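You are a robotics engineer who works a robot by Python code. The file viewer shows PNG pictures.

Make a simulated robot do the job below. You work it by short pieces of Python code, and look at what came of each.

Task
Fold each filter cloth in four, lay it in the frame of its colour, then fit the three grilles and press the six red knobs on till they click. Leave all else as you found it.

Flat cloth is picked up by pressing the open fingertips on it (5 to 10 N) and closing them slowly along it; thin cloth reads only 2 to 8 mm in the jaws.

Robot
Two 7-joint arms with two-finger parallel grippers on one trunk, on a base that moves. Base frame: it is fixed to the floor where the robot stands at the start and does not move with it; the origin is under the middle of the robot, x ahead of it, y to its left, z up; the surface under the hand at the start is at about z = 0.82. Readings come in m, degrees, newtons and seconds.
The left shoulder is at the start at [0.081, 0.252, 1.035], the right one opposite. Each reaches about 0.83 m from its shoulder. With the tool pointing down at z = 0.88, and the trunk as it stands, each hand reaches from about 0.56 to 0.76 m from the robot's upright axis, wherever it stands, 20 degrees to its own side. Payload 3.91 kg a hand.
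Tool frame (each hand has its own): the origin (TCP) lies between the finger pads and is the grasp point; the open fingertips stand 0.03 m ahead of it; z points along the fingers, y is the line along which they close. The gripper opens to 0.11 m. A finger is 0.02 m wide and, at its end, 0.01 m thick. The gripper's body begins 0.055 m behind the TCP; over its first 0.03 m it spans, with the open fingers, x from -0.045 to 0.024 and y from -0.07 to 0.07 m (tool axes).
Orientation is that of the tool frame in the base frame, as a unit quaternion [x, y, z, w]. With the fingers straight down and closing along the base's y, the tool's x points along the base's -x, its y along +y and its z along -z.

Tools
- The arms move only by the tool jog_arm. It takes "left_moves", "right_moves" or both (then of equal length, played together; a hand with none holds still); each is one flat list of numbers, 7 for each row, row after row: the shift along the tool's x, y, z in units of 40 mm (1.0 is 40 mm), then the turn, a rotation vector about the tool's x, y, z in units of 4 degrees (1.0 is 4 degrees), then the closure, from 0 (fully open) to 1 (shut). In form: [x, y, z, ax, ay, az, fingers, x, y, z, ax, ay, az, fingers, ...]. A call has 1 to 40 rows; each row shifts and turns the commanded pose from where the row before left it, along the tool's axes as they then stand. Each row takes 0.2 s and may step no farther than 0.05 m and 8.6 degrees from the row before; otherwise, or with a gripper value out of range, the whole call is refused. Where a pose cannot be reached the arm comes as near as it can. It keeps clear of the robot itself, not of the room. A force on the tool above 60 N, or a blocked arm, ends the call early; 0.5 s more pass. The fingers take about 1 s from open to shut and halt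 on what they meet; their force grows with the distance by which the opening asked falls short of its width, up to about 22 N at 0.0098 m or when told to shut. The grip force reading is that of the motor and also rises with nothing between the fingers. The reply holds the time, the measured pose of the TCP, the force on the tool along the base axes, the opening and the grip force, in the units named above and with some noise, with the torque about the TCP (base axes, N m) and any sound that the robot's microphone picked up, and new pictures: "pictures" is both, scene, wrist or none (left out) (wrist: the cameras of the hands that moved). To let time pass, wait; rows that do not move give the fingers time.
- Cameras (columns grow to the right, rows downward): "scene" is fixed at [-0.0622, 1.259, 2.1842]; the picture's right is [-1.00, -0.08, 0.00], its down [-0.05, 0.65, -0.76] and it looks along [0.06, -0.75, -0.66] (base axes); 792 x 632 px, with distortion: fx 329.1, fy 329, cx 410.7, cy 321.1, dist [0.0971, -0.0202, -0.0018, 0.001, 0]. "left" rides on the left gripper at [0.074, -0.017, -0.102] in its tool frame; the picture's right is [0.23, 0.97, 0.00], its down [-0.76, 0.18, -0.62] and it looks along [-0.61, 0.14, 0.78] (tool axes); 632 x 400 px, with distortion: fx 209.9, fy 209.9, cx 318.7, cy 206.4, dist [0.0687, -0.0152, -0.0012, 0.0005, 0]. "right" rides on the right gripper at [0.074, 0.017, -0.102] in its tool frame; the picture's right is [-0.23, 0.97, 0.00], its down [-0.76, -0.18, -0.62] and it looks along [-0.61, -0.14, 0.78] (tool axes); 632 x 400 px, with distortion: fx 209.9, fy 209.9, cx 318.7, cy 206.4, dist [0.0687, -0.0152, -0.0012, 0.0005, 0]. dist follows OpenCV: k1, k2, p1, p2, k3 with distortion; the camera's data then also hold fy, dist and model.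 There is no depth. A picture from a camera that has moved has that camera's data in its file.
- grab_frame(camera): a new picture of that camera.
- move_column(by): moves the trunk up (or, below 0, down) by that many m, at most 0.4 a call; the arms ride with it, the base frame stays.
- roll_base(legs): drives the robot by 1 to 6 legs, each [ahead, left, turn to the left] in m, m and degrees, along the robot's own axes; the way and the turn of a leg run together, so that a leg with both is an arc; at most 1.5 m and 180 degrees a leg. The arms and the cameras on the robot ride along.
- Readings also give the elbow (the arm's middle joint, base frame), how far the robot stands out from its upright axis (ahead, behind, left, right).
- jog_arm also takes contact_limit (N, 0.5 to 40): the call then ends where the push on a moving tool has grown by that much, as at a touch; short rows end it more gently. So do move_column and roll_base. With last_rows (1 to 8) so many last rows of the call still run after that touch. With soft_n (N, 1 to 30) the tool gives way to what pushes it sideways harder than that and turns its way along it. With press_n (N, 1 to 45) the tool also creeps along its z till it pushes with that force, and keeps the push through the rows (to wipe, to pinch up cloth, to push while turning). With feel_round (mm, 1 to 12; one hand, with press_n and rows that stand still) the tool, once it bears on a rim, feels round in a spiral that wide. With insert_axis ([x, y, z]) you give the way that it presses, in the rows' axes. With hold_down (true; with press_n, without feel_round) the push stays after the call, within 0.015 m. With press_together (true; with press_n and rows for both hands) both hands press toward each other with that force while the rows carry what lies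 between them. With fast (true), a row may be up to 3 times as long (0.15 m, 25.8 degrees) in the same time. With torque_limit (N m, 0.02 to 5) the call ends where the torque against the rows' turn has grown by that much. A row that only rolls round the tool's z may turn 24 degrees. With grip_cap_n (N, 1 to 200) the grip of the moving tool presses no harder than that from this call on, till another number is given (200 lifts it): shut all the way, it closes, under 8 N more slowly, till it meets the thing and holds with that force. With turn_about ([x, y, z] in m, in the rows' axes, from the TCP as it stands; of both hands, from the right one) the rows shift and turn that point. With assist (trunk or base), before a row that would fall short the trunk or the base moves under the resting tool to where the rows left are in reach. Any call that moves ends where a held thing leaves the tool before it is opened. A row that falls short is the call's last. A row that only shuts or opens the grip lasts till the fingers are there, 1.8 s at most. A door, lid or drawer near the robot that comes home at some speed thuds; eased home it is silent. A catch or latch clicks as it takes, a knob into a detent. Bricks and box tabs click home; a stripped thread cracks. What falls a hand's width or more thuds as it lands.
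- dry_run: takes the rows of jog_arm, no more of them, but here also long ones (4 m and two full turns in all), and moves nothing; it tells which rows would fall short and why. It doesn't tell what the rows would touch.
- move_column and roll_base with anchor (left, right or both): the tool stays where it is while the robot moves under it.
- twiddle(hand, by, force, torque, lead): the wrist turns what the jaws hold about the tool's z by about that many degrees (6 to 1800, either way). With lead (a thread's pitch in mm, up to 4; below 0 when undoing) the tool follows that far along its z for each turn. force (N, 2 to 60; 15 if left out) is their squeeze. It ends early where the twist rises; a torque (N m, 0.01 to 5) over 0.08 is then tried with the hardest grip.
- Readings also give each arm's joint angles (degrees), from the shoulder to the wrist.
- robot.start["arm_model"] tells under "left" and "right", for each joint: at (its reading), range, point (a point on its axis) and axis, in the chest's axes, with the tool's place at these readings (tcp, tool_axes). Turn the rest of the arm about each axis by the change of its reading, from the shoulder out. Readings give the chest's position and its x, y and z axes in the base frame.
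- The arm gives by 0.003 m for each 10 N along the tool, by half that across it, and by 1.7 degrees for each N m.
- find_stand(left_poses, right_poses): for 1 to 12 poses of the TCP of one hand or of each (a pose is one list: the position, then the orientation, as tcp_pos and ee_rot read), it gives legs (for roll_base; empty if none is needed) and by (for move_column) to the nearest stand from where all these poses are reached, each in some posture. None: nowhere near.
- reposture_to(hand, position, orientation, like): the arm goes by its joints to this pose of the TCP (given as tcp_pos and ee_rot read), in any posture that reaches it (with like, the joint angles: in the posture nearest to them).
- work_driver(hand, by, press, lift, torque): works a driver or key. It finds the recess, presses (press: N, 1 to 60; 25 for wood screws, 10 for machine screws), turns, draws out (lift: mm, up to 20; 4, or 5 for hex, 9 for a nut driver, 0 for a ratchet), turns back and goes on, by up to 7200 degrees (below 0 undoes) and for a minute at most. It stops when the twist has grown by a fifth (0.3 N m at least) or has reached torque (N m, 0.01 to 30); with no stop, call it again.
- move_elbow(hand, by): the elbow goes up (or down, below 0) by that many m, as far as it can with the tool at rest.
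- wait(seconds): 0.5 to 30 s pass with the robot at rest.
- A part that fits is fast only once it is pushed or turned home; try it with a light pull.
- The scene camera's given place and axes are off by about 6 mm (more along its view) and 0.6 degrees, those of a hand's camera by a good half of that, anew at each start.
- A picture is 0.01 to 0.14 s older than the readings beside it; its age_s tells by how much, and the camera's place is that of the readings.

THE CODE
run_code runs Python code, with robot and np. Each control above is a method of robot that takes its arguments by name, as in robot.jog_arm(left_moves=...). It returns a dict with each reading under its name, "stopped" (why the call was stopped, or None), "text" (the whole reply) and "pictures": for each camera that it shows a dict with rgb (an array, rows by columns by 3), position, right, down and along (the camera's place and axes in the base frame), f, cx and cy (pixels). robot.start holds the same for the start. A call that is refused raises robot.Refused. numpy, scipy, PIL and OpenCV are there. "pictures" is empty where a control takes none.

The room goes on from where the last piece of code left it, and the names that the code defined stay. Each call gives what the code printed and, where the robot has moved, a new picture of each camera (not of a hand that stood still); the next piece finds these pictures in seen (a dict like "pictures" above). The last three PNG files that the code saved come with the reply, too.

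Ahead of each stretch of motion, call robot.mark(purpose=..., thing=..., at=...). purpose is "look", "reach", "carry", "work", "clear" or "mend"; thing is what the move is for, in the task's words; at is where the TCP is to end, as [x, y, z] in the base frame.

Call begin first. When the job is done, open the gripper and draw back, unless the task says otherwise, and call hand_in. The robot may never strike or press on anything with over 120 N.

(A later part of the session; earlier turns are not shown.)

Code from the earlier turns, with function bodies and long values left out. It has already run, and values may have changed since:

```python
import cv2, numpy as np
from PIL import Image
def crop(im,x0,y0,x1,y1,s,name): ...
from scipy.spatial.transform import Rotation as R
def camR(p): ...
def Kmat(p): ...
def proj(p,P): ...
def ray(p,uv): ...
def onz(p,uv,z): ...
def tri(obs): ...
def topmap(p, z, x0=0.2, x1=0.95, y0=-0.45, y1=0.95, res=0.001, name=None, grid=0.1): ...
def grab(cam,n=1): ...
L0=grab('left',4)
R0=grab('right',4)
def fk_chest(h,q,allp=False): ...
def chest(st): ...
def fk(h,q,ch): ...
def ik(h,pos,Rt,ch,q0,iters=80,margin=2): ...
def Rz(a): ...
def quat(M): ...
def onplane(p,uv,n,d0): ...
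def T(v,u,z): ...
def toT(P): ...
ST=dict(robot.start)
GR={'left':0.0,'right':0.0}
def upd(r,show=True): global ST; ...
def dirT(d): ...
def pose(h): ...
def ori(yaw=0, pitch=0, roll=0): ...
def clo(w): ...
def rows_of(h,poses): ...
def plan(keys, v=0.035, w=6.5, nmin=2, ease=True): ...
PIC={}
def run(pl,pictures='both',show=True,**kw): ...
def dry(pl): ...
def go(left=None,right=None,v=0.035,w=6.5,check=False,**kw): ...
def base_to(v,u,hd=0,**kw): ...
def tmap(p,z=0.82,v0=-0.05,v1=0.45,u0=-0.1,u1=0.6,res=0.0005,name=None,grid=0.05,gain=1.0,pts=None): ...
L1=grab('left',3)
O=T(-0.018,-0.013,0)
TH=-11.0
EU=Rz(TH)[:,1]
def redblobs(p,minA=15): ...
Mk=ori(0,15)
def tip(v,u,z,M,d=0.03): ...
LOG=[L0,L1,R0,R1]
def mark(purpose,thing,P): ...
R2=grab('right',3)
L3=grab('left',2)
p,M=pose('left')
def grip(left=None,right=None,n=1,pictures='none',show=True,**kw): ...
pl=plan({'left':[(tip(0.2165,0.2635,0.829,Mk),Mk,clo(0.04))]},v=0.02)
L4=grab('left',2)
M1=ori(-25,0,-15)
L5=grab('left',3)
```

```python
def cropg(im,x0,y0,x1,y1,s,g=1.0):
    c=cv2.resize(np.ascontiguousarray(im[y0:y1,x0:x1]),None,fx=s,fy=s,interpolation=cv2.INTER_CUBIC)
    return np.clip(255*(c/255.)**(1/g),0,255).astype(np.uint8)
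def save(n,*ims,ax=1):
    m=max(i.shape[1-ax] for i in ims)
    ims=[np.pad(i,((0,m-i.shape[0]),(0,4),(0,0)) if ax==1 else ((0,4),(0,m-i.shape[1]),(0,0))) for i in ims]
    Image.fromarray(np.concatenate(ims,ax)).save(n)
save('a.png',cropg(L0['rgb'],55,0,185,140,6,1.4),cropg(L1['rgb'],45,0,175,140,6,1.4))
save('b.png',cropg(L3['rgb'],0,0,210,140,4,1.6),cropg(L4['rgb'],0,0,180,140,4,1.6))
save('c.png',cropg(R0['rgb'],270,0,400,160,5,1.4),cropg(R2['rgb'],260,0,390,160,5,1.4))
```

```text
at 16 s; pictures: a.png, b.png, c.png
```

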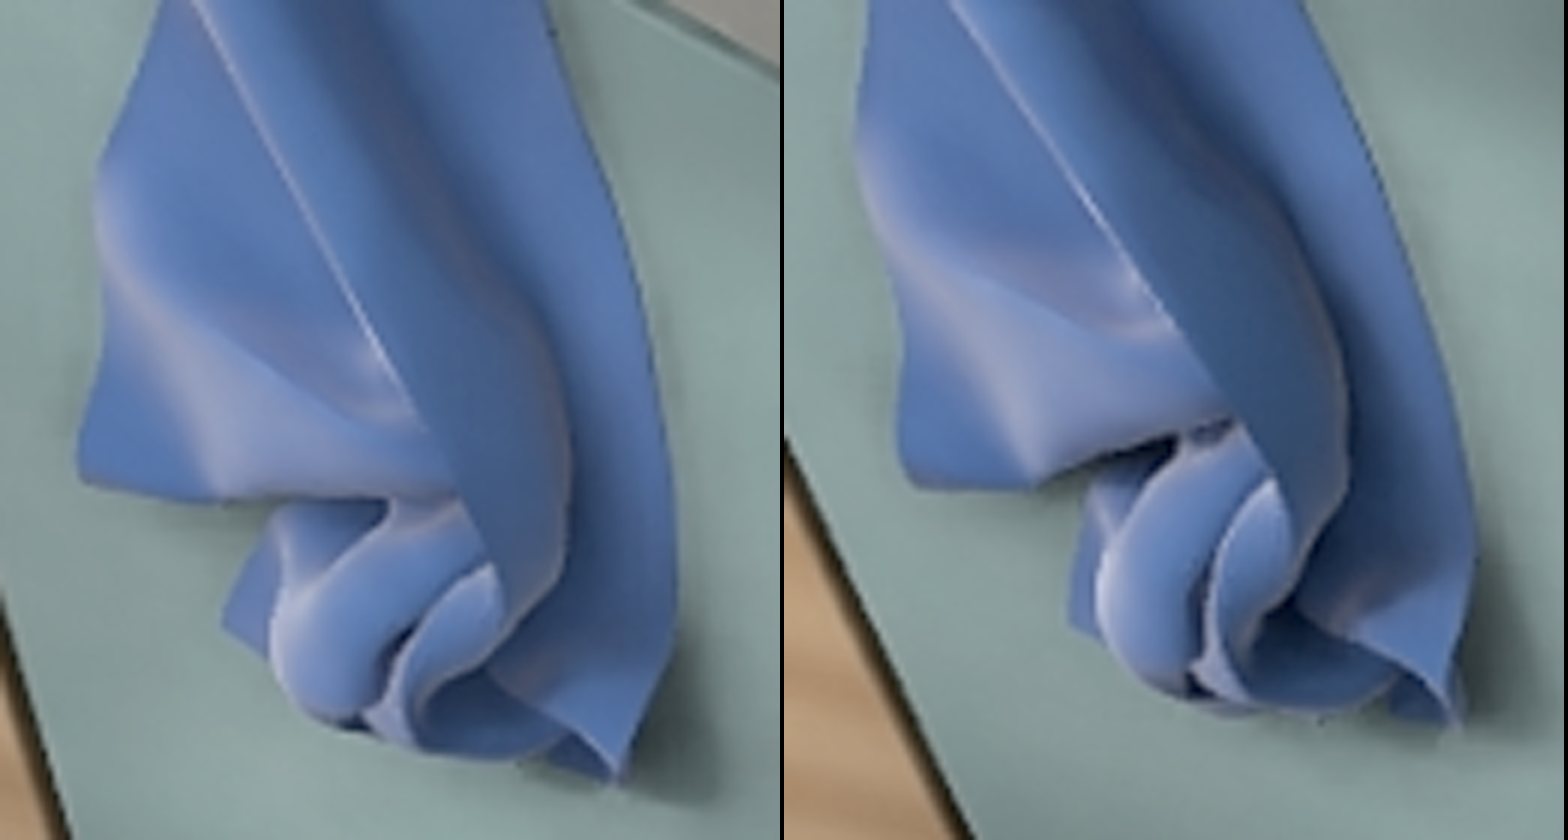

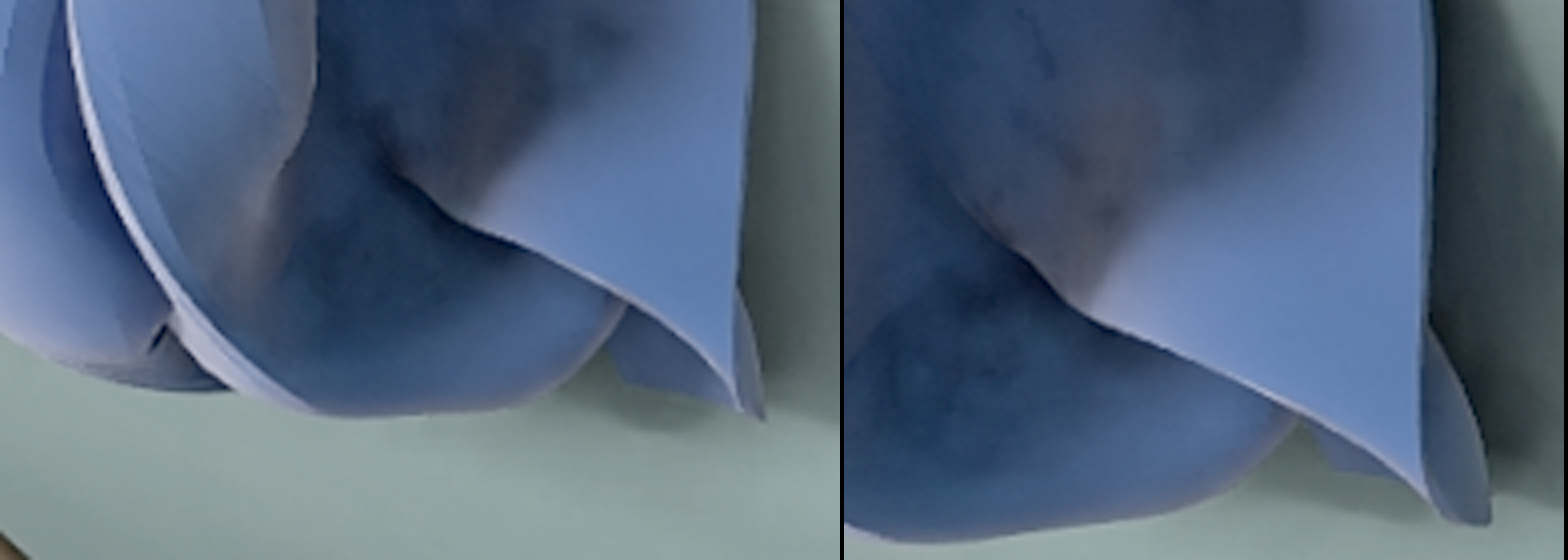

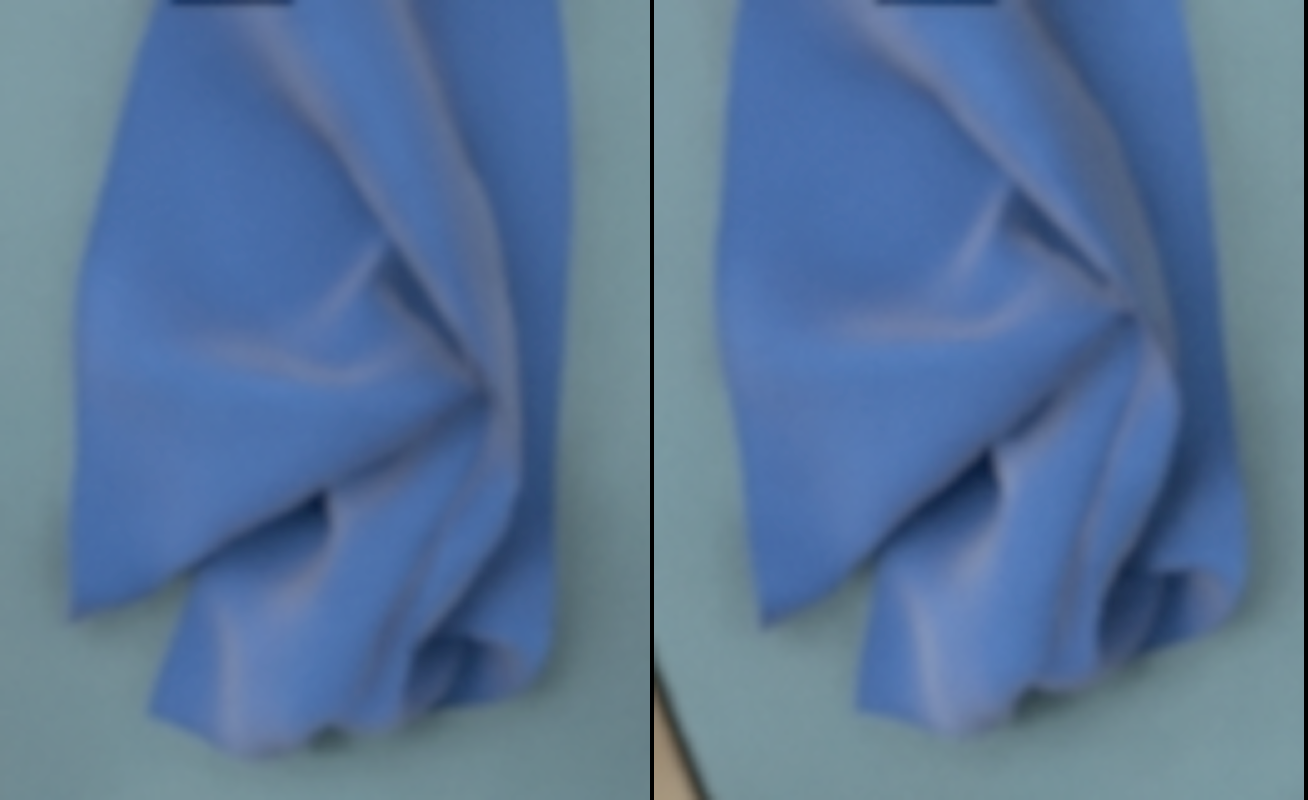

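```python
MA=ori(65)
ML=ori(-70,0,-35)
keysR=[(tip(0.06,0.135,0.93,ori(45)),ori(45),clo(0.05)),(tip(0.026,0.149,0.875,MA),MA,clo(0.032))]
keysL=[(tip(0.11,0.36,0.98,ori(-55,0,-28)),ori(-55,0,-28),clo(0.05)),(tip(0.12,0.40,0.985,ML),ML,clo(0.05))]
go(left=keysL+[(None,)],right=keysR+[(tip(0.026,0.149,0.82,MA),)],check=True)
mark('reach','blue filter cloth, first corner',tip(0.026,0.149,0.82,MA))
go(left=keysL,right=keysR)
R3=grab('right',3);L6=grab('left',2);LOG+=[R3,L6]
tmap(R3,z=0.823,v0=-0.05,v1=0.15,u0=0.05,u1=0.25,res=0.00025,name='a.png',gain=1.3,grid=0.02)
```

```text
dry 13 rows: every row is in reach
t 19.4 stopped: None
  left vuz [0.1369 0.4061 1.0088] zdir [-0.54 -0.2  -0.82] F [-0.4, -0.1, -0.3] open 0.049 gf 0.1 q [ 131   38  -77   94  134 -111   -2]
  right vuz [0.0251 0.1487 0.9056] zdir [ 0. -0. -1.] F [-0.2, -0.2, 0.0] open 0.0333 gf 0.1 q [ 131   29  -82  136  -78   94 -136]
  | left joints allow a turn about the tool's z of: [170.0, -200.0]
  | right joints allow a turn about the tool's z of: [320.0, -30.0]
at 19 s; pictures: scene, right, left, a.png
```

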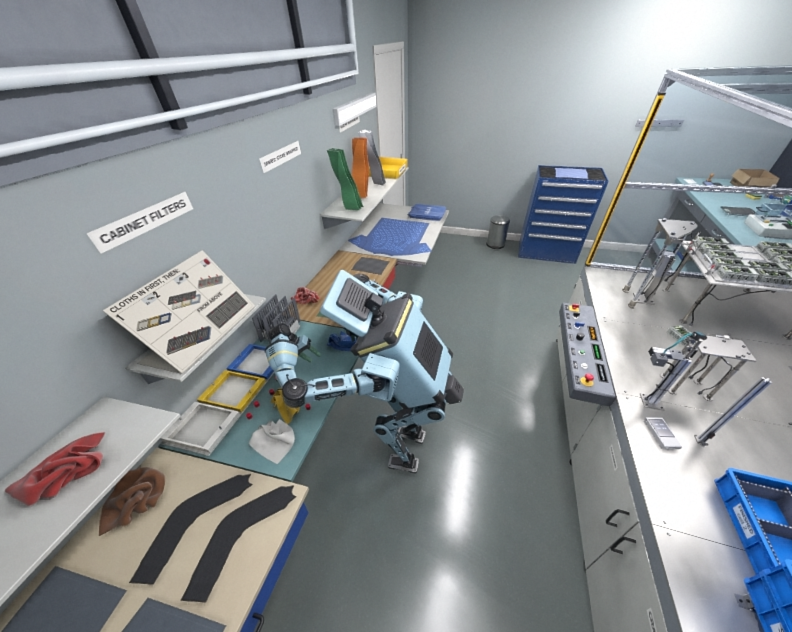

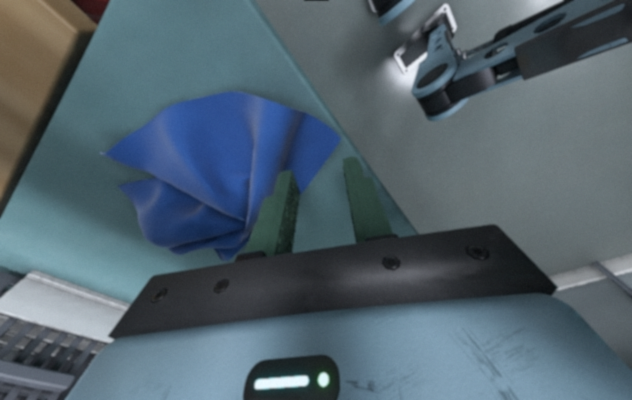

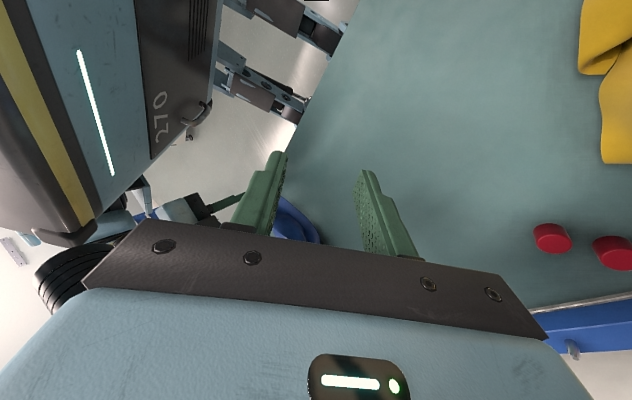

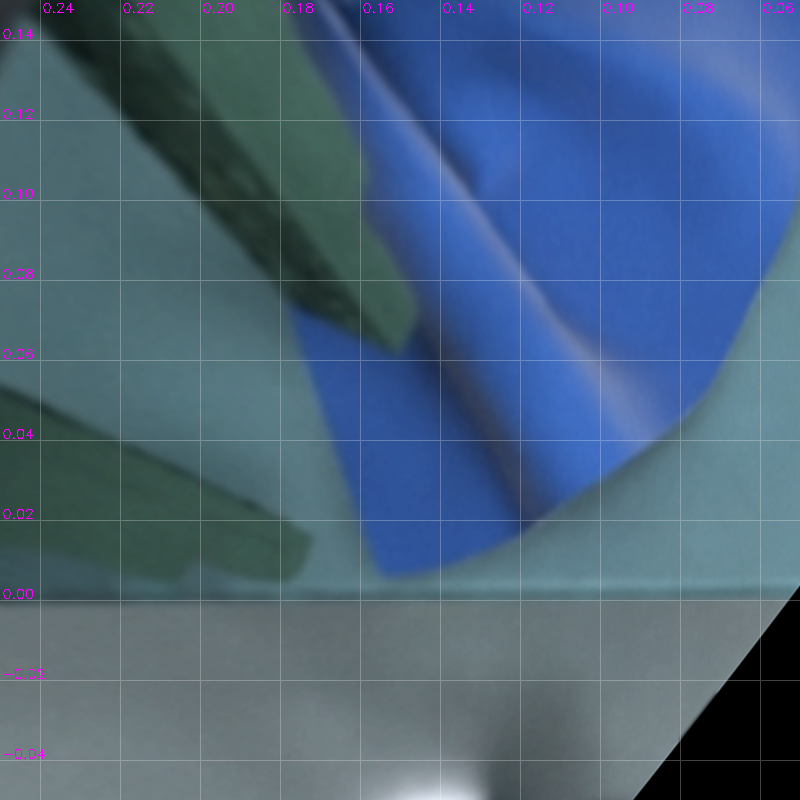

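```python
def pinch(hands,press=7,nwait=3,nclose=5,pictures='wrist',**kw):
    mv={}
    for h in hands:
        g0=GR[h]; gs=[g0]*nwait+list(np.linspace(g0,1,nclose+1)[1:])+[1.0]
        mv[h+'_moves']=[float(x) for g in gs for x in [0,0,0,0,0,0,g]]; GR[h]=1.0
    r=robot.jog_arm(pictures=pictures,press_n=press,**mv,**kw); PIC.update(r['pictures']); return upd(r)
go(right=[(tip(0.0256,0.145,0.826,MA),MA)],v=0.025,pictures='wrist')
Image.fromarray(PIC['right']['rgb']).save('a.png')
pinch(['right'])
```

```text
t 20.8 stopped: None
  left vuz [0.1368 0.4059 1.0089] zdir [-0.53 -0.19 -0.82] F [-0.2, -0.2, -0.2] open 0.049 gf 0.0 q [ 131   38  -77   94  134 -111   -2]
  right vuz [0.0261 0.1455 0.8558] zdir [-0.01  0.   -1.  ] F [-0.4, -0.1, 0.5] open 0.0292 gf 0.2 q [ 125   30  -87  137  -87   91 -137]
  | right joints allow a turn about the tool's z of: [310.0, -30.0]
t 23.8 stopped: None
  left vuz [0.1365 0.4059 1.009 ] zdir [-0.53 -0.19 -0.82] F [0.0, 0.1, -0.6] open 0.049 gf 0.1 q [ 131   38  -77   94  134 -111   -2]
  right vuz [0.0257 0.146  0.8538] zdir [-0.  0. -1.] F [-0.7, -0.9, 8.4] open 0.0027 gf 22.4 q [ 124   30  -88  137  -88   91 -136]
  | right joints allow a turn about the tool's z of: [310.0, -30.0]
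at 24 s; pictures: scene, right, a.png
```

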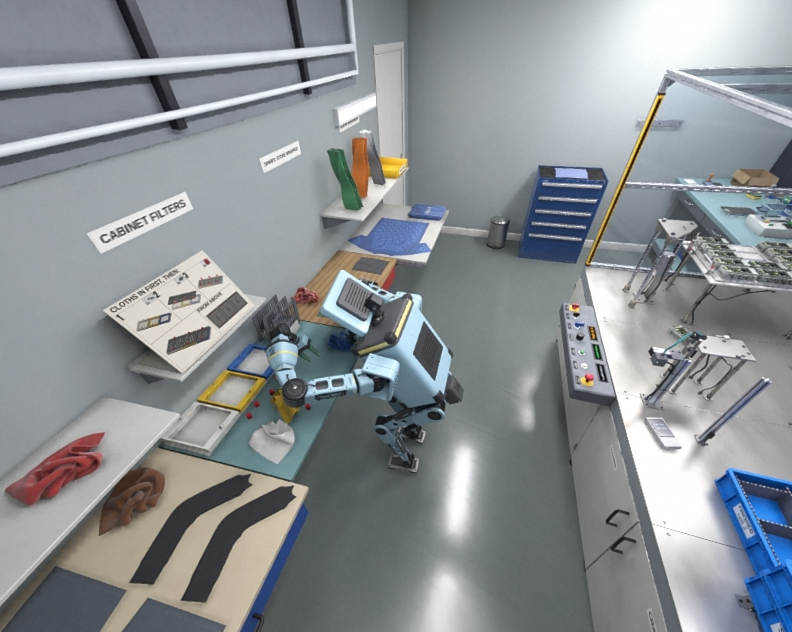

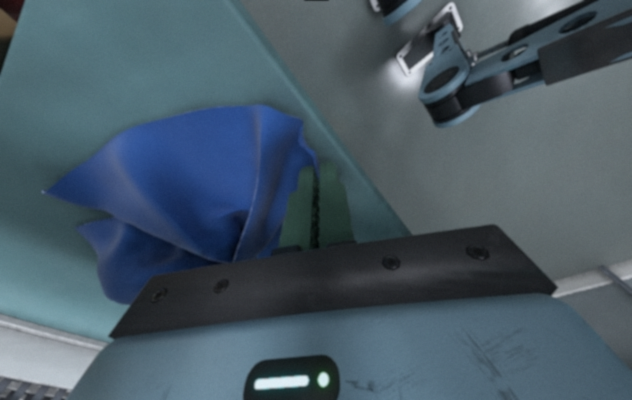

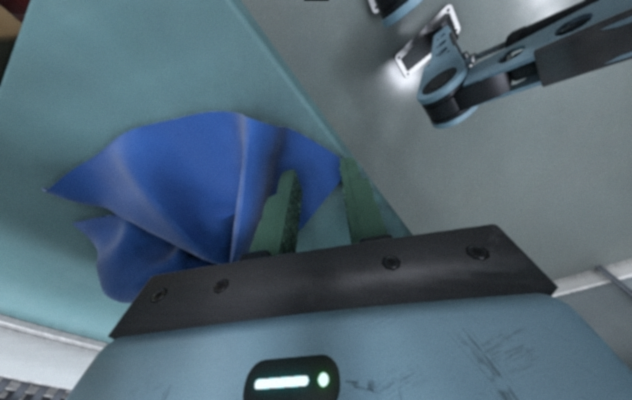

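```python
ZT=0.8235
for pit in (0,25,45):
    Mh=ori(90,pit)
    go(right=[(tip(0.05,0.135,0.92,MA),MA),(tip(0.11,0.13,1.06,ori(80,pit*0.6)),ori(80,pit*0.6)),(tip(0.14,0.15,1.19,Mh),Mh)],check=True)
```

```text
dry 13 rows: right hand would fall short: row 9, 10, 11, 12, 13 (row 9: joint 6, 7 at its end (1 is at the shoulder); short by 0.022 m and 2.0 degrees; another posture of the arm reaches the last pose; with assist the robot looks for a place from which the rows are in reach)
dry 13 rows: right hand would fall short: row 10, 11, 12, 13 (row 10: joint 6, 7 at its end (1 is at the shoulder); short by 0.023 m and 3.0 degrees; another posture of the arm reaches the last pose; with assist the robot looks for a place from which the rows are in reach)
dry 13 rows: right hand would fall short: row 11, 12, 13 (row 11: joint 6, 7 at its end (1 is at the shoulder); short by 0.034 m and 5.0 degrees; another posture of the arm reaches the last pose; with assist the robot looks for a place from which the rows are in reach)
at 24 s; pictures: scene
```

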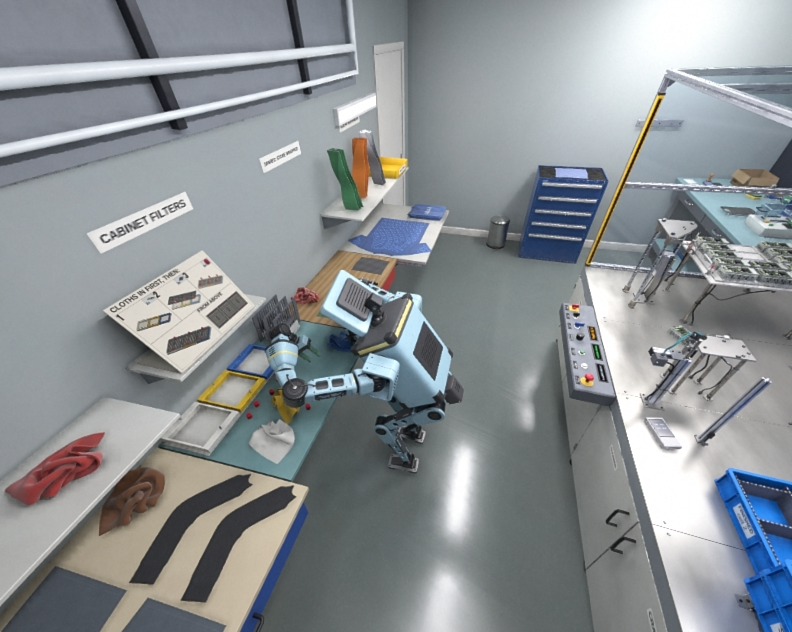

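```python
def tilt(M,fwd=0,left=0):
    # tilt fingers forward / to the left in bench axes
    a=Rz(TH)@np.radians([left,-fwd,0]); return R.from_rotvec(a).as_matrix()@M
def dryq(left=None,right=None):
    pl=plan({h:k for h,k in(('left',left),('right',right)) if k},0.048,8,ease=False)
    r=robot.dry_run(**{h+'_moves':rows_of(h,pl[h][:40]) for h in pl}); return r['text'][:170]
for yw,f,l in ((45,0,30),(45,20,30),(65,0,45),(65,30,30),(30,20,40),(0,20,40),(65,40,0),(90,40,0),(90,30,30),(90,60,0)):
    Mh=tilt(ori(yw),f,l)
    print(yw,f,l,dryq(right=[(tip(0.05,0.135,0.92,MA),MA),(tip(0.14,0.15,1.19,Mh),Mh)]))
```

```text
45 0 30 every row is in reach
45 20 30 right hand would fall short: row 5, 6, 7, 8 (row 5: the arm would meet the robot's body; short by 0.021 m and 3.0 degrees; the last pose is in reach with the trunk moved 
65 0 45 every row is in reach
65 30 30 right hand would fall short: row 5, 6, 7, 8 (row 5: the arm would meet the robot's body; short by 0.038 m and 6.0 degrees; the last pose is in reach with the trunk moved 
30 20 40 right hand would fall short: row 10 (row 10: the arm would meet the robot's body; short by 0.02 m and 5.0 degrees; the last pose is in reach with the trunk moved by 0.05 
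0 20 40 right hand would fall short: row 12, 13 (row 12: the arm would meet the robot's body; short by 0.016 m and 7.0 degrees; the last pose is in reach with the trunk moved by 
65 40 0 right hand would fall short: row 5, 6, 7, 8 (row 5: the arm would meet the robot's body; short by 0.047 m and 7.0 degrees; the last pose is in reach with the trunk moved 
90 40 0 right hand would fall short: row 5, 6, 7, 8 (row 5: the arm would meet the robot's body; short by 0.046 m and 8.0 degrees; the last pose is in reach with the trunk moved 
90 30 30 right hand would fall short: row 5, 6, 7, 8, 9 (row 5: the arm would meet the robot's body; short by 0.023 m and 4.0 degrees; the last pose is in reach with the trunk mov
90 60 0 right hand would fall short: row 5, 6, 7, 8, 9, 10, 11 (row 5: the arm would meet the robot's body; short by 0.019 m and 4.0 degrees; the last pose is in reach with the t
at 24 s; pictures: scene
```

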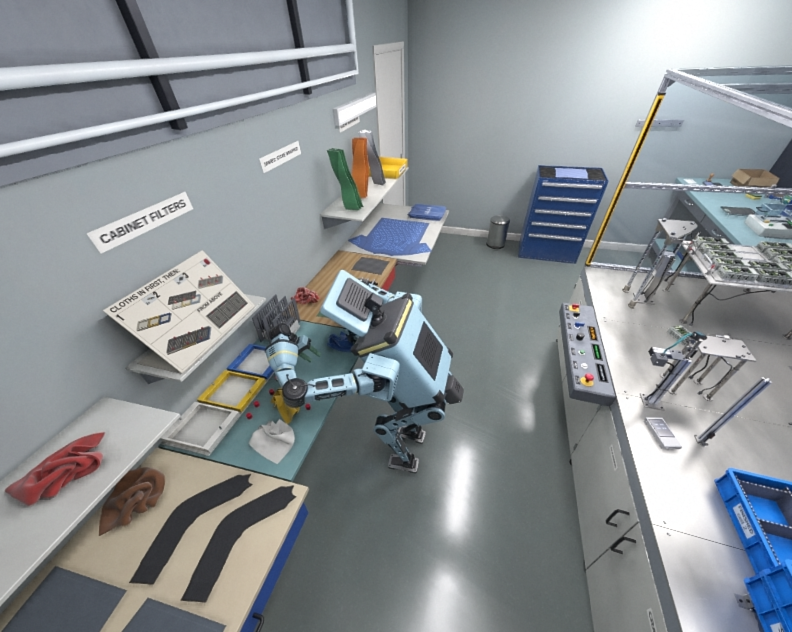

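```python
Mh=tilt(ori(65),0,40); ML=ori(-90,55)
kR=[(tip(0.04,0.14,0.88,MA),MA),(tip(0.10,0.135,1.04,tilt(ori(65),0,18)),tilt(ori(65),0,18)),(tip(0.15,0.16,1.19,Mh),Mh)]
kL=[(tip(0.13,0.405,0.99,ori(-72,10,-25)),ori(-72,10,-25),clo(0.06)),(tip(0.14,0.39,1.01,ori(-82,35,-10)),ori(-82,35,-10),clo(0.08)),(tip(0.15,0.37,1.02,ML),ML,clo(0.09))]
print(dryq(left=kL,right=kR))
mark('work','blue filter cloth, lift to hang it out',kR[-1][0])
go(left=kL,right=kR,v=0.028)
L7=grab('left',2);R7=grab('right',2);S7=grab('scene',3)
crop(S7['rgb'],270,250,400,400,6,'a.png')
```

```text
every row is in reach
t 27.5 stopped: None
  left vuz [0.1513 0.3943 1.0379] zdir [-0.   -0.82 -0.57] F [0.0, 0.0, -0.6] open 0.0898 gf 0.1 q [115  59 -57 115 127 -68 -34]
  right vuz [0.1508 0.1404 1.2108] zdir [ 0.    0.64 -0.76] F [-0.3, -0.2, -0.2] open 0.0027 gf 22.1 q [ 143   34  -55   92  -56   94 -167]
  | left joints allow a turn about the tool's z of: [150.0, -220.0]
  | right joints allow a turn about the tool's z of: [350.0, -10.0]
at 28 s; pictures: scene, right, left, a.png
```

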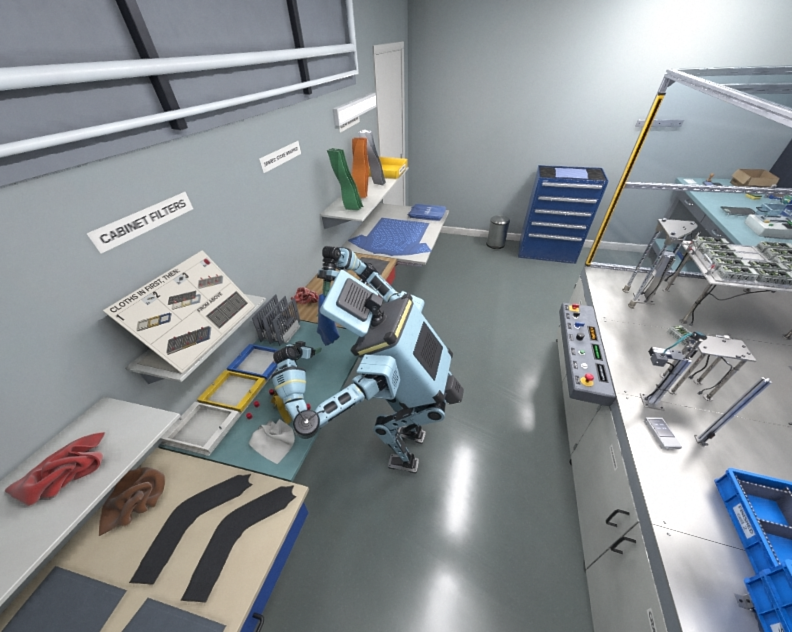

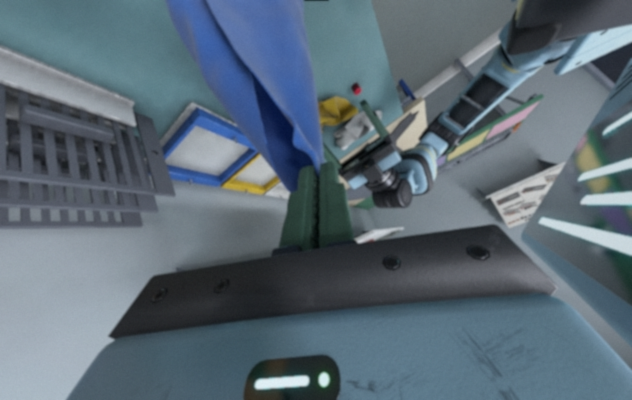

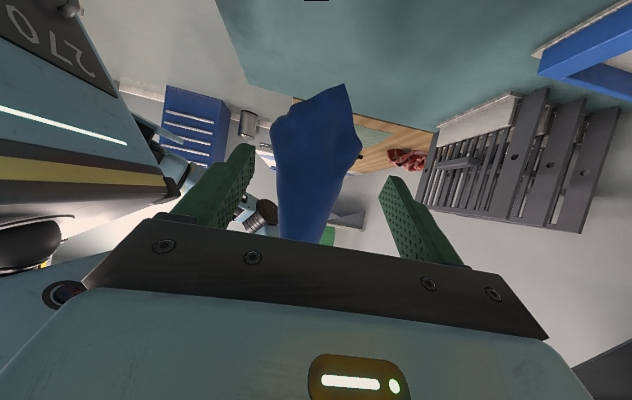

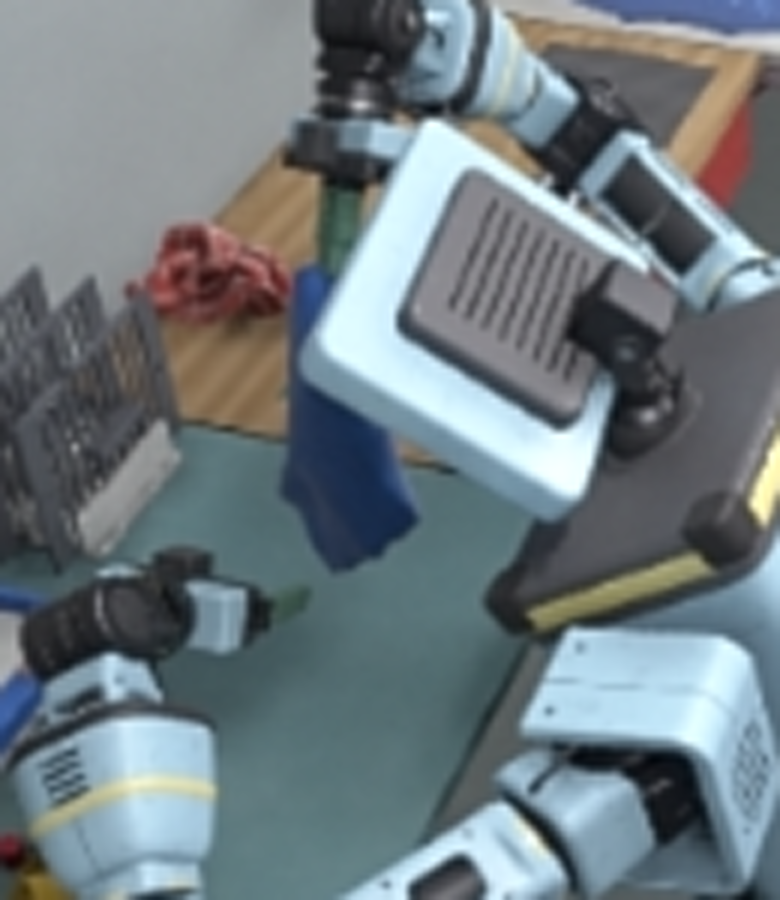

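```python
L7=grab('left',6);R7=grab('right',4)
save('a.png',np.rot90(cropg(L7['rgb'],250,70,390,250,6,1.9),2))
save('b.png',np.rot90(cropg(R7['rgb'],140,0,380,210,4,1.4),2))
for uv in ([344,83],[362,148],[271,130]):
    print(uv,[toT(onplane(L7,[uv],EU,O@EU+u))[0] for u in (0.12,0.16,0.2)])
```

```text
[344, 83] [array([0.1949, 0.12  , 0.8243]), array([0.1888, 0.16  , 0.8453]), array([0.1827, 0.2   , 0.8662])]
[362, 148] [array([0.2534, 0.12  , 0.9294]), array([0.2415, 0.16  , 0.9399]), array([0.2295, 0.2   , 0.9503])]
[271, 130] [array([0.0806, 0.12  , 0.9355]), array([0.0859, 0.16  , 0.9453]), array([0.0912, 0.2   , 0.9551])]
at 32 s; pictures: a.png, b.png
```

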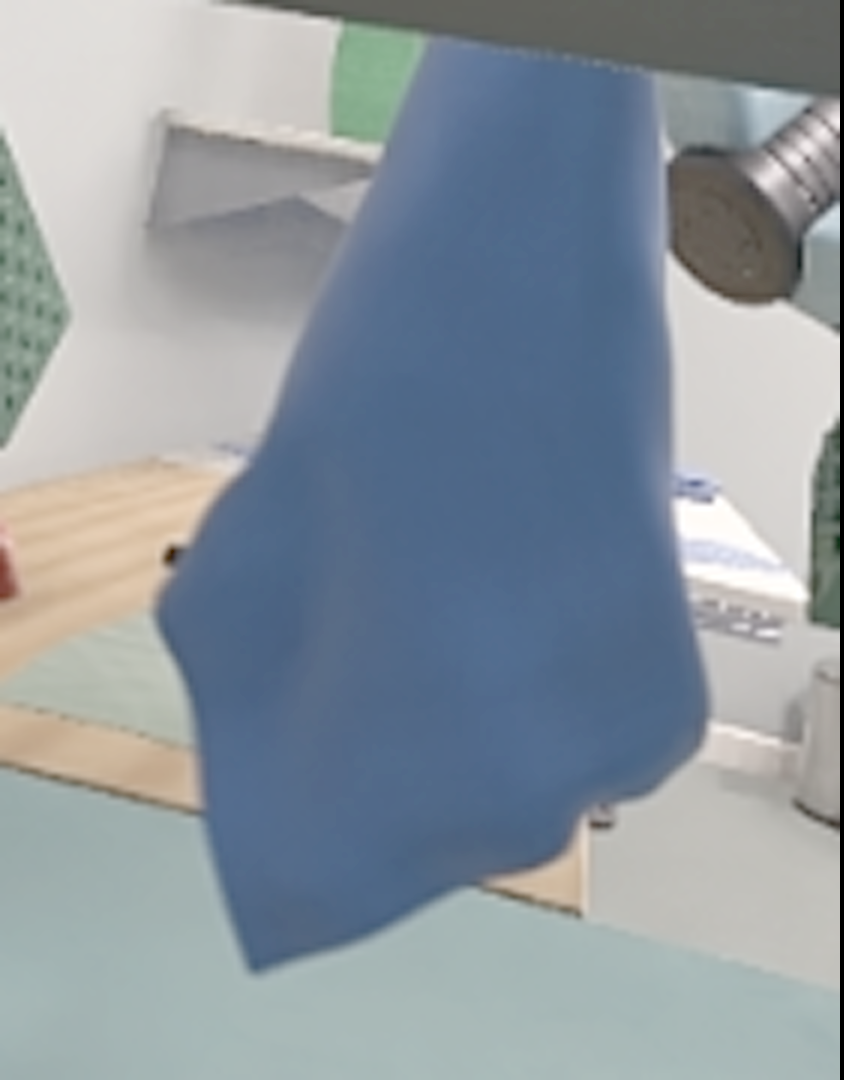

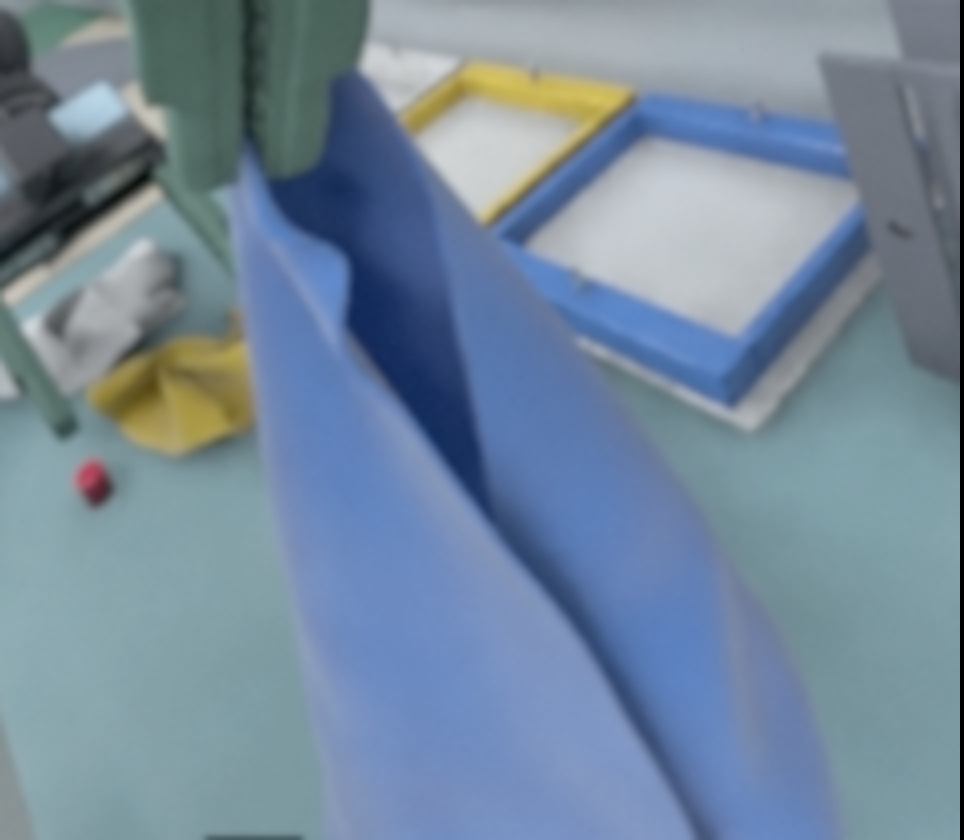

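```python
for z,l,u in ((1.17,0,0.16),(1.17,15,0.16),(1.17,25,0.18),(1.13,10,0.18)):
    k=[(tip(0.15,u,z,m),m) for m in (tilt(ori(5),0,25),tilt(ori(-55),0,l),tilt(ori(-115),0,l))]
    pl=plan({'right':k},0.048,8,ease=False)
    print(z,l,robot.dry_run(right_moves=rows_of('right',pl['right']))['text'])
print(ST['trunk travel left (down, up)'],ST['chest position'],ST['chest axes'])
```

```text
1.17 0 right hand would fall short: row 7, 8, 9, 10, 11, 12, 13, 14, 15, 16, 17, 18, 19, 20, 21, 22, 23, 24 (row 7: the arm would meet the robot's body; short by 0.001 m and 5.0 degrees; another posture of the arm reaches the last pose; with assist the robot looks for a place from which the rows are in reach)
1.17 15 right hand would fall short: row 7, 8, 9, 10, 11, 12, 13, 14, 15, 16, 17, 18, 19, 20, 21, 22, 23 (row 7: the arm would meet the robot's body; short by 0.001 m and 6.0 degrees; another posture of the arm reaches the last pose; with assist the robot looks for a place from which the rows are in reach)
1.17 25 right hand would fall short: row 6, 7, 8, 9, 10, 11, 12, 13, 14, 15, 16, 17, 18, 19, 20, 21, 22, 23 (row 6: the arm would meet the robot's body; short by 0.003 m and 8.0 degrees; another posture of the arm reaches the last pose; with assist the robot looks for a place from which the rows are in reach)
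1.13 10 every row is in reach
[-0.291, 0.223] [0.104, 0.0699, 1.0413] [[0.816, -0.1414, -0.5605], [0.1709, 0.9853, 0.0001], [0.5522, -0.0959, 0.8282]]
at 34 s; pictures: scene
```

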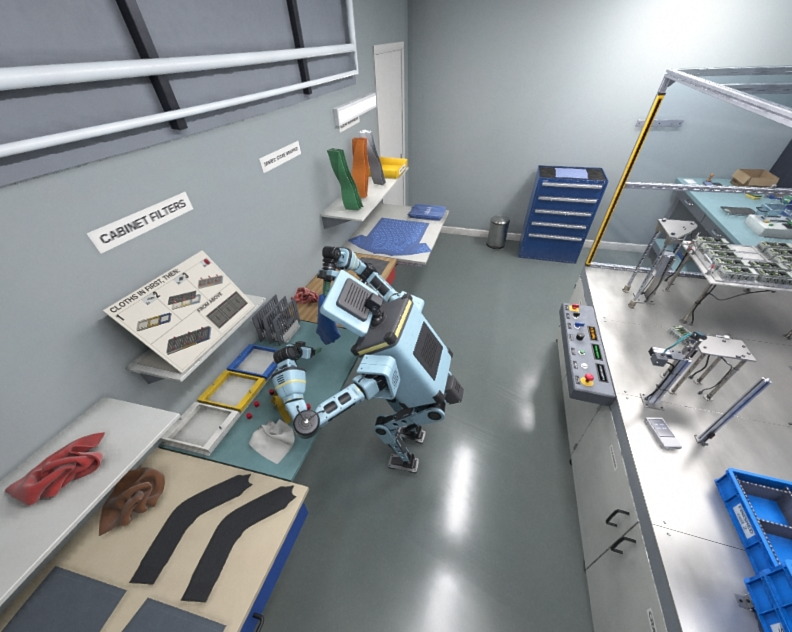

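```python
for v,z,l,u in ((0.21,1.175,10,0.17),(0.23,1.175,15,0.17),(0.20,1.175,15,0.12)):
    k=[(tip(v,u,z,m),m) for m in (tilt(ori(5),0,25),tilt(ori(-55),0,l),tilt(ori(-115),0,l))]
    pl=plan({'right':k},0.048,8,ease=False)
    print(v,z,l,robot.dry_run(right_moves=rows_of('right',pl['right']))['text'])
```

```text
0.21 1.175 10 every row is in reach
0.23 1.175 15 every row is in reach
0.2 1.175 15 every row is in reach
at 34 s; pictures: scene
```

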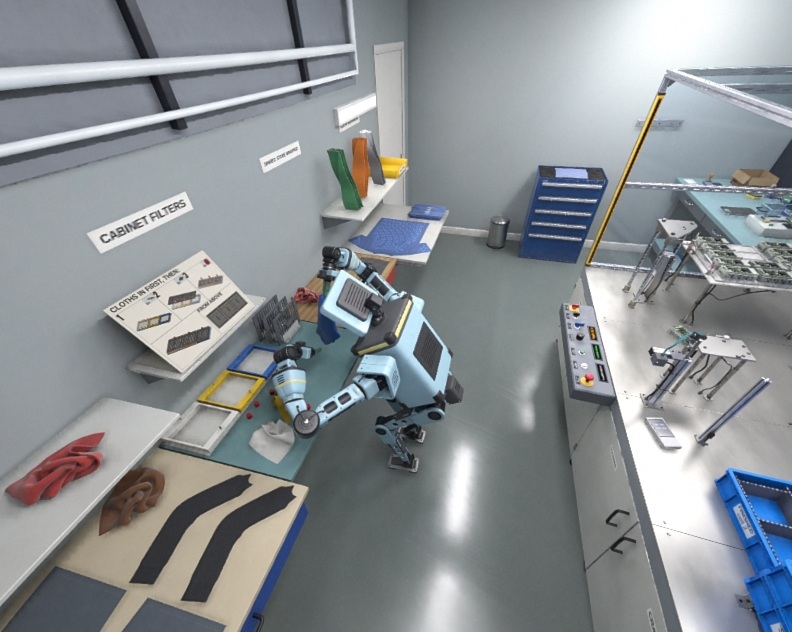

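```python
k=[(tip(0.21,0.17,1.18,m),m) for m in (tilt(ori(5),0,25),tilt(ori(-55),0,10),tilt(ori(-120),0,8))]
mark('work','blue filter cloth, turn its side corner to the left hand',k[-1][0])
go(right=k,w=7.5)
L8=grab('left',4);R8=grab('right',3)
save('a.png',np.rot90(cropg(L8['rgb'],270,60,430,250,6,1.9),2))
save('b.png',np.rot90(cropg(R8['rgb'],180,0,420,210,4,1.4),2))
```

```text
t 39.3 stopped: None
  left vuz [0.1511 0.3943 1.037 ] zdir [ 0.   -0.82 -0.57] F [0.1, 0.0, -0.4] open 0.0898 gf 0.1 q [115  59 -57 115 127 -68 -34]
  right vuz [0.21   0.1662 1.2086] zdir [-0.    0.13 -0.99] F [0.0, -0.1, 0.2] open 0.0027 gf 22.5 q [169  14 -97  61 -47 107  -4]
  | right joints allow a turn about the tool's z of: [170.0, -170.0]
at 40 s; pictures: scene, right, a.png, b.png
```

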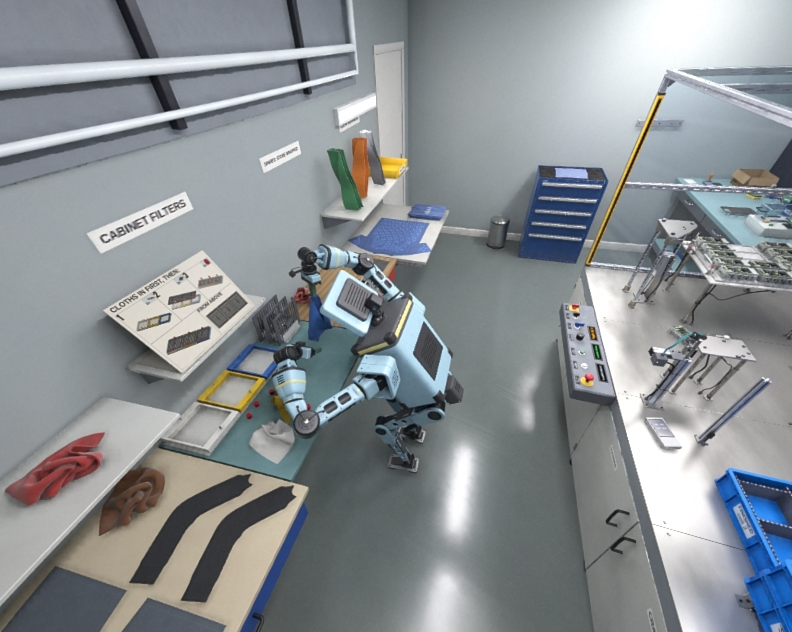

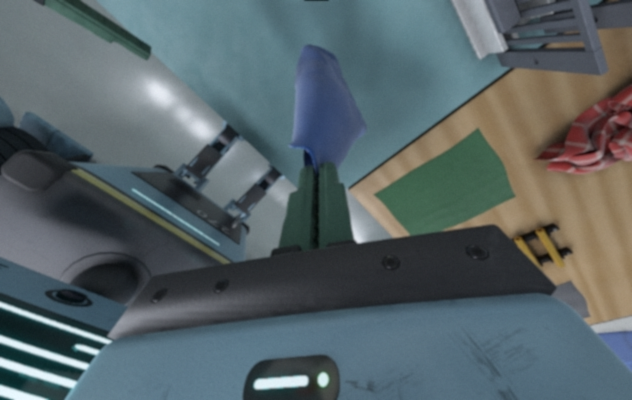

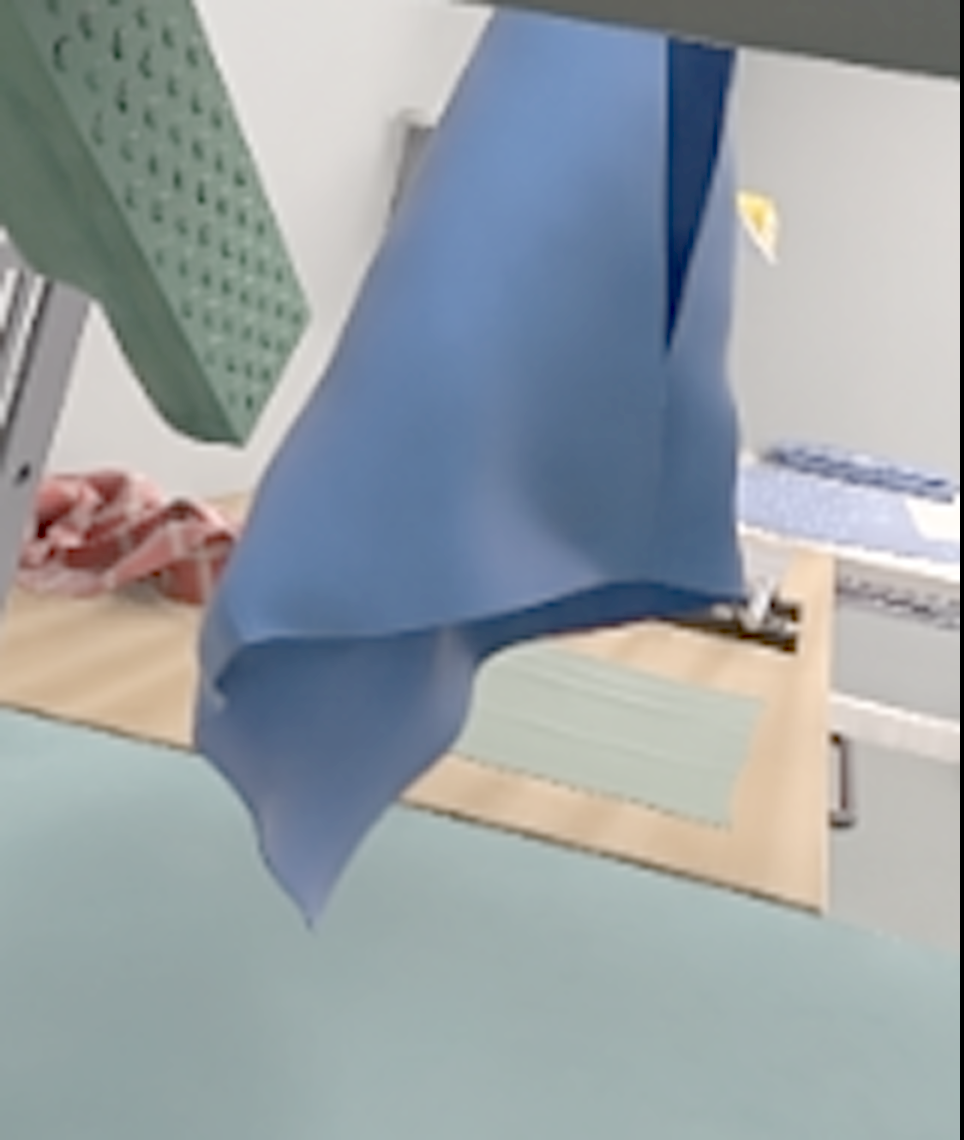

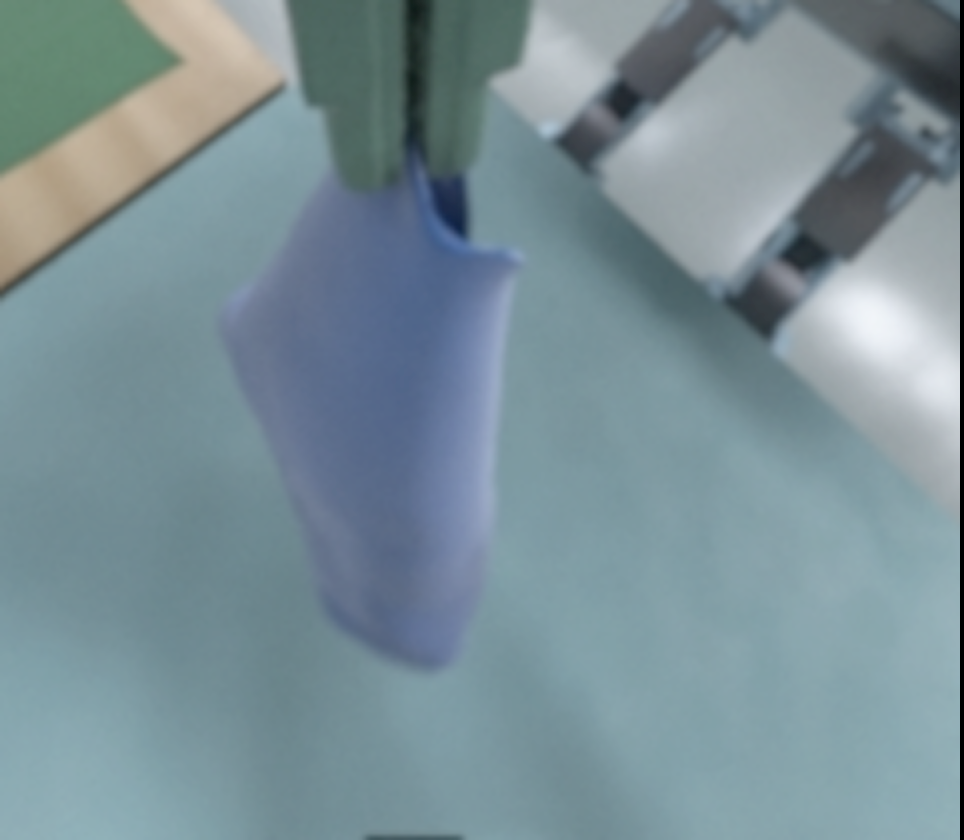

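```python
print([toT(onplane(L8,[[430-313/6,250-930/6]],EU,O@EU+u))[0] for u in (0.13,0.16,0.19)])
Ml=ori(-45,10)
for v,u in ((0.10,0.29),(0.13,0.28),(0.15,0.30)):
    m0=tilt(ori(-130),0,20); m1=ori(-130)
    k=[(tip(v,u,1.18,m0),m0),(tip(v+0.02,u-0.02,1.12,m0),m0),(tip(0.22,0.17,0.98,m1),m1),(tip(0.32,0.06,0.88,m1),m1)]
    kl=[(tip(0.12,0.48,1.0,ori(-75,35)),ori(-75,35)),(None,),(tip(0.10,0.44,0.98,ori(-60,20)),ori(-60,20)),(tip(0.10,0.36,0.96,Ml),Ml)]
    print(v,u,dryq(left=kl,right=k))
```

```text
[array([0.259 , 0.13  , 0.8333]), array([0.2494, 0.16  , 0.8487]), array([0.2398, 0.19  , 0.8641])]
0.1 0.29 right hand would fall short: row 3, 4, 5, 6 (row 3: the arm would meet the robot's body; short by 0.02 m and 2.0 degrees; another posture of the arm reaches the last pose
0.13 0.28 right hand would fall short: row 3, 4 (row 3: the arm would meet the robot's body; short by 0.009 m and 1.0 degrees; another posture of the arm reaches the last pose; wit
0.15 0.3 right hand would fall short: row 3 (row 3: the arm would meet the robot's body; short by 0.009 m and 1.0 degrees; another posture of the arm reaches the last pose; with a
at 42 s; pictures: scene
```

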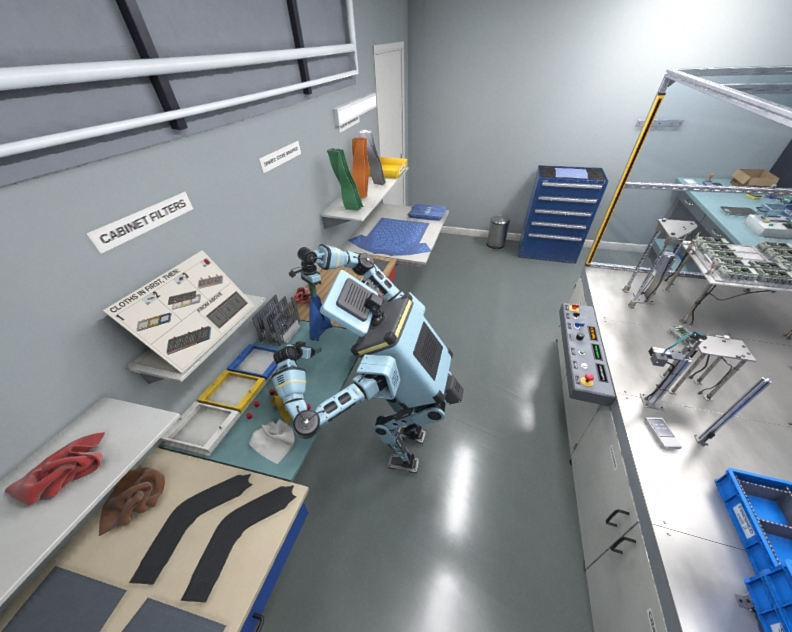

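```python
m0=tilt(ori(-150),0,18); m1=ori(-150)
k=[(tip(0.175,0.31,1.175,m0),m0),(tip(0.185,0.29,1.11,m0),m0),(tip(0.24,0.16,0.965,m1),m1),(tip(0.295,0.04,0.875,m1),m1)]
Ml=ori(-65,0)
kl=[(tip(0.14,0.47,1.01,ori(-80,35)),ori(-80,35),clo(0.08)),(tip(0.14,0.48,1.0,ori(-78,30)),ori(-78,30)),(tip(0.15,0.42,0.97,ori(-72,15)),ori(-72,15)),(tip(0.17,0.33,0.95,Ml),Ml,clo(0.06))]
t=dryq(left=kl,right=k); print(t)
if t.startswith('every'):
    mark('work','blue filter cloth, lay it out to reach a side corner',k[-1][0])
    go(left=kl,right=k,v=0.028)
    L9=grab('left',4);R9=grab('right',2)
    save('a.png',np.rot90(cropg(L9['rgb'],170,20,470,260,4,1.7),2))
    tmap(L9,z=0.83,v0=0.05,v1=0.4,u0=0.0,u1=0.42,res=0.0004,name='b.png',gain=1.4)
```

```text
every row is in reach
t 47.0 stopped: None
  left vuz [0.1693 0.3302 0.9791] zdir [-0.  0. -1.] F [-0.2, -0.1, -0.8] open 0.0612 gf 0.1 q [ 135   28  -80  104  103 -102   12]
  right vuz [0.2942 0.04   0.9051] zdir [ 0.    0.01 -1.  ] F [0.0, 0.0, -0.1] open 0.0027 gf 21.8 q [ 137   34 -100   85  -78   88   21]
  | left joints allow a turn about the tool's z of: [180.0, -170.0]
  | right joints allow a turn about the tool's z of: [150.0, -190.0]
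at 47 s; pictures: scene, right, left, a.png, b.png
```

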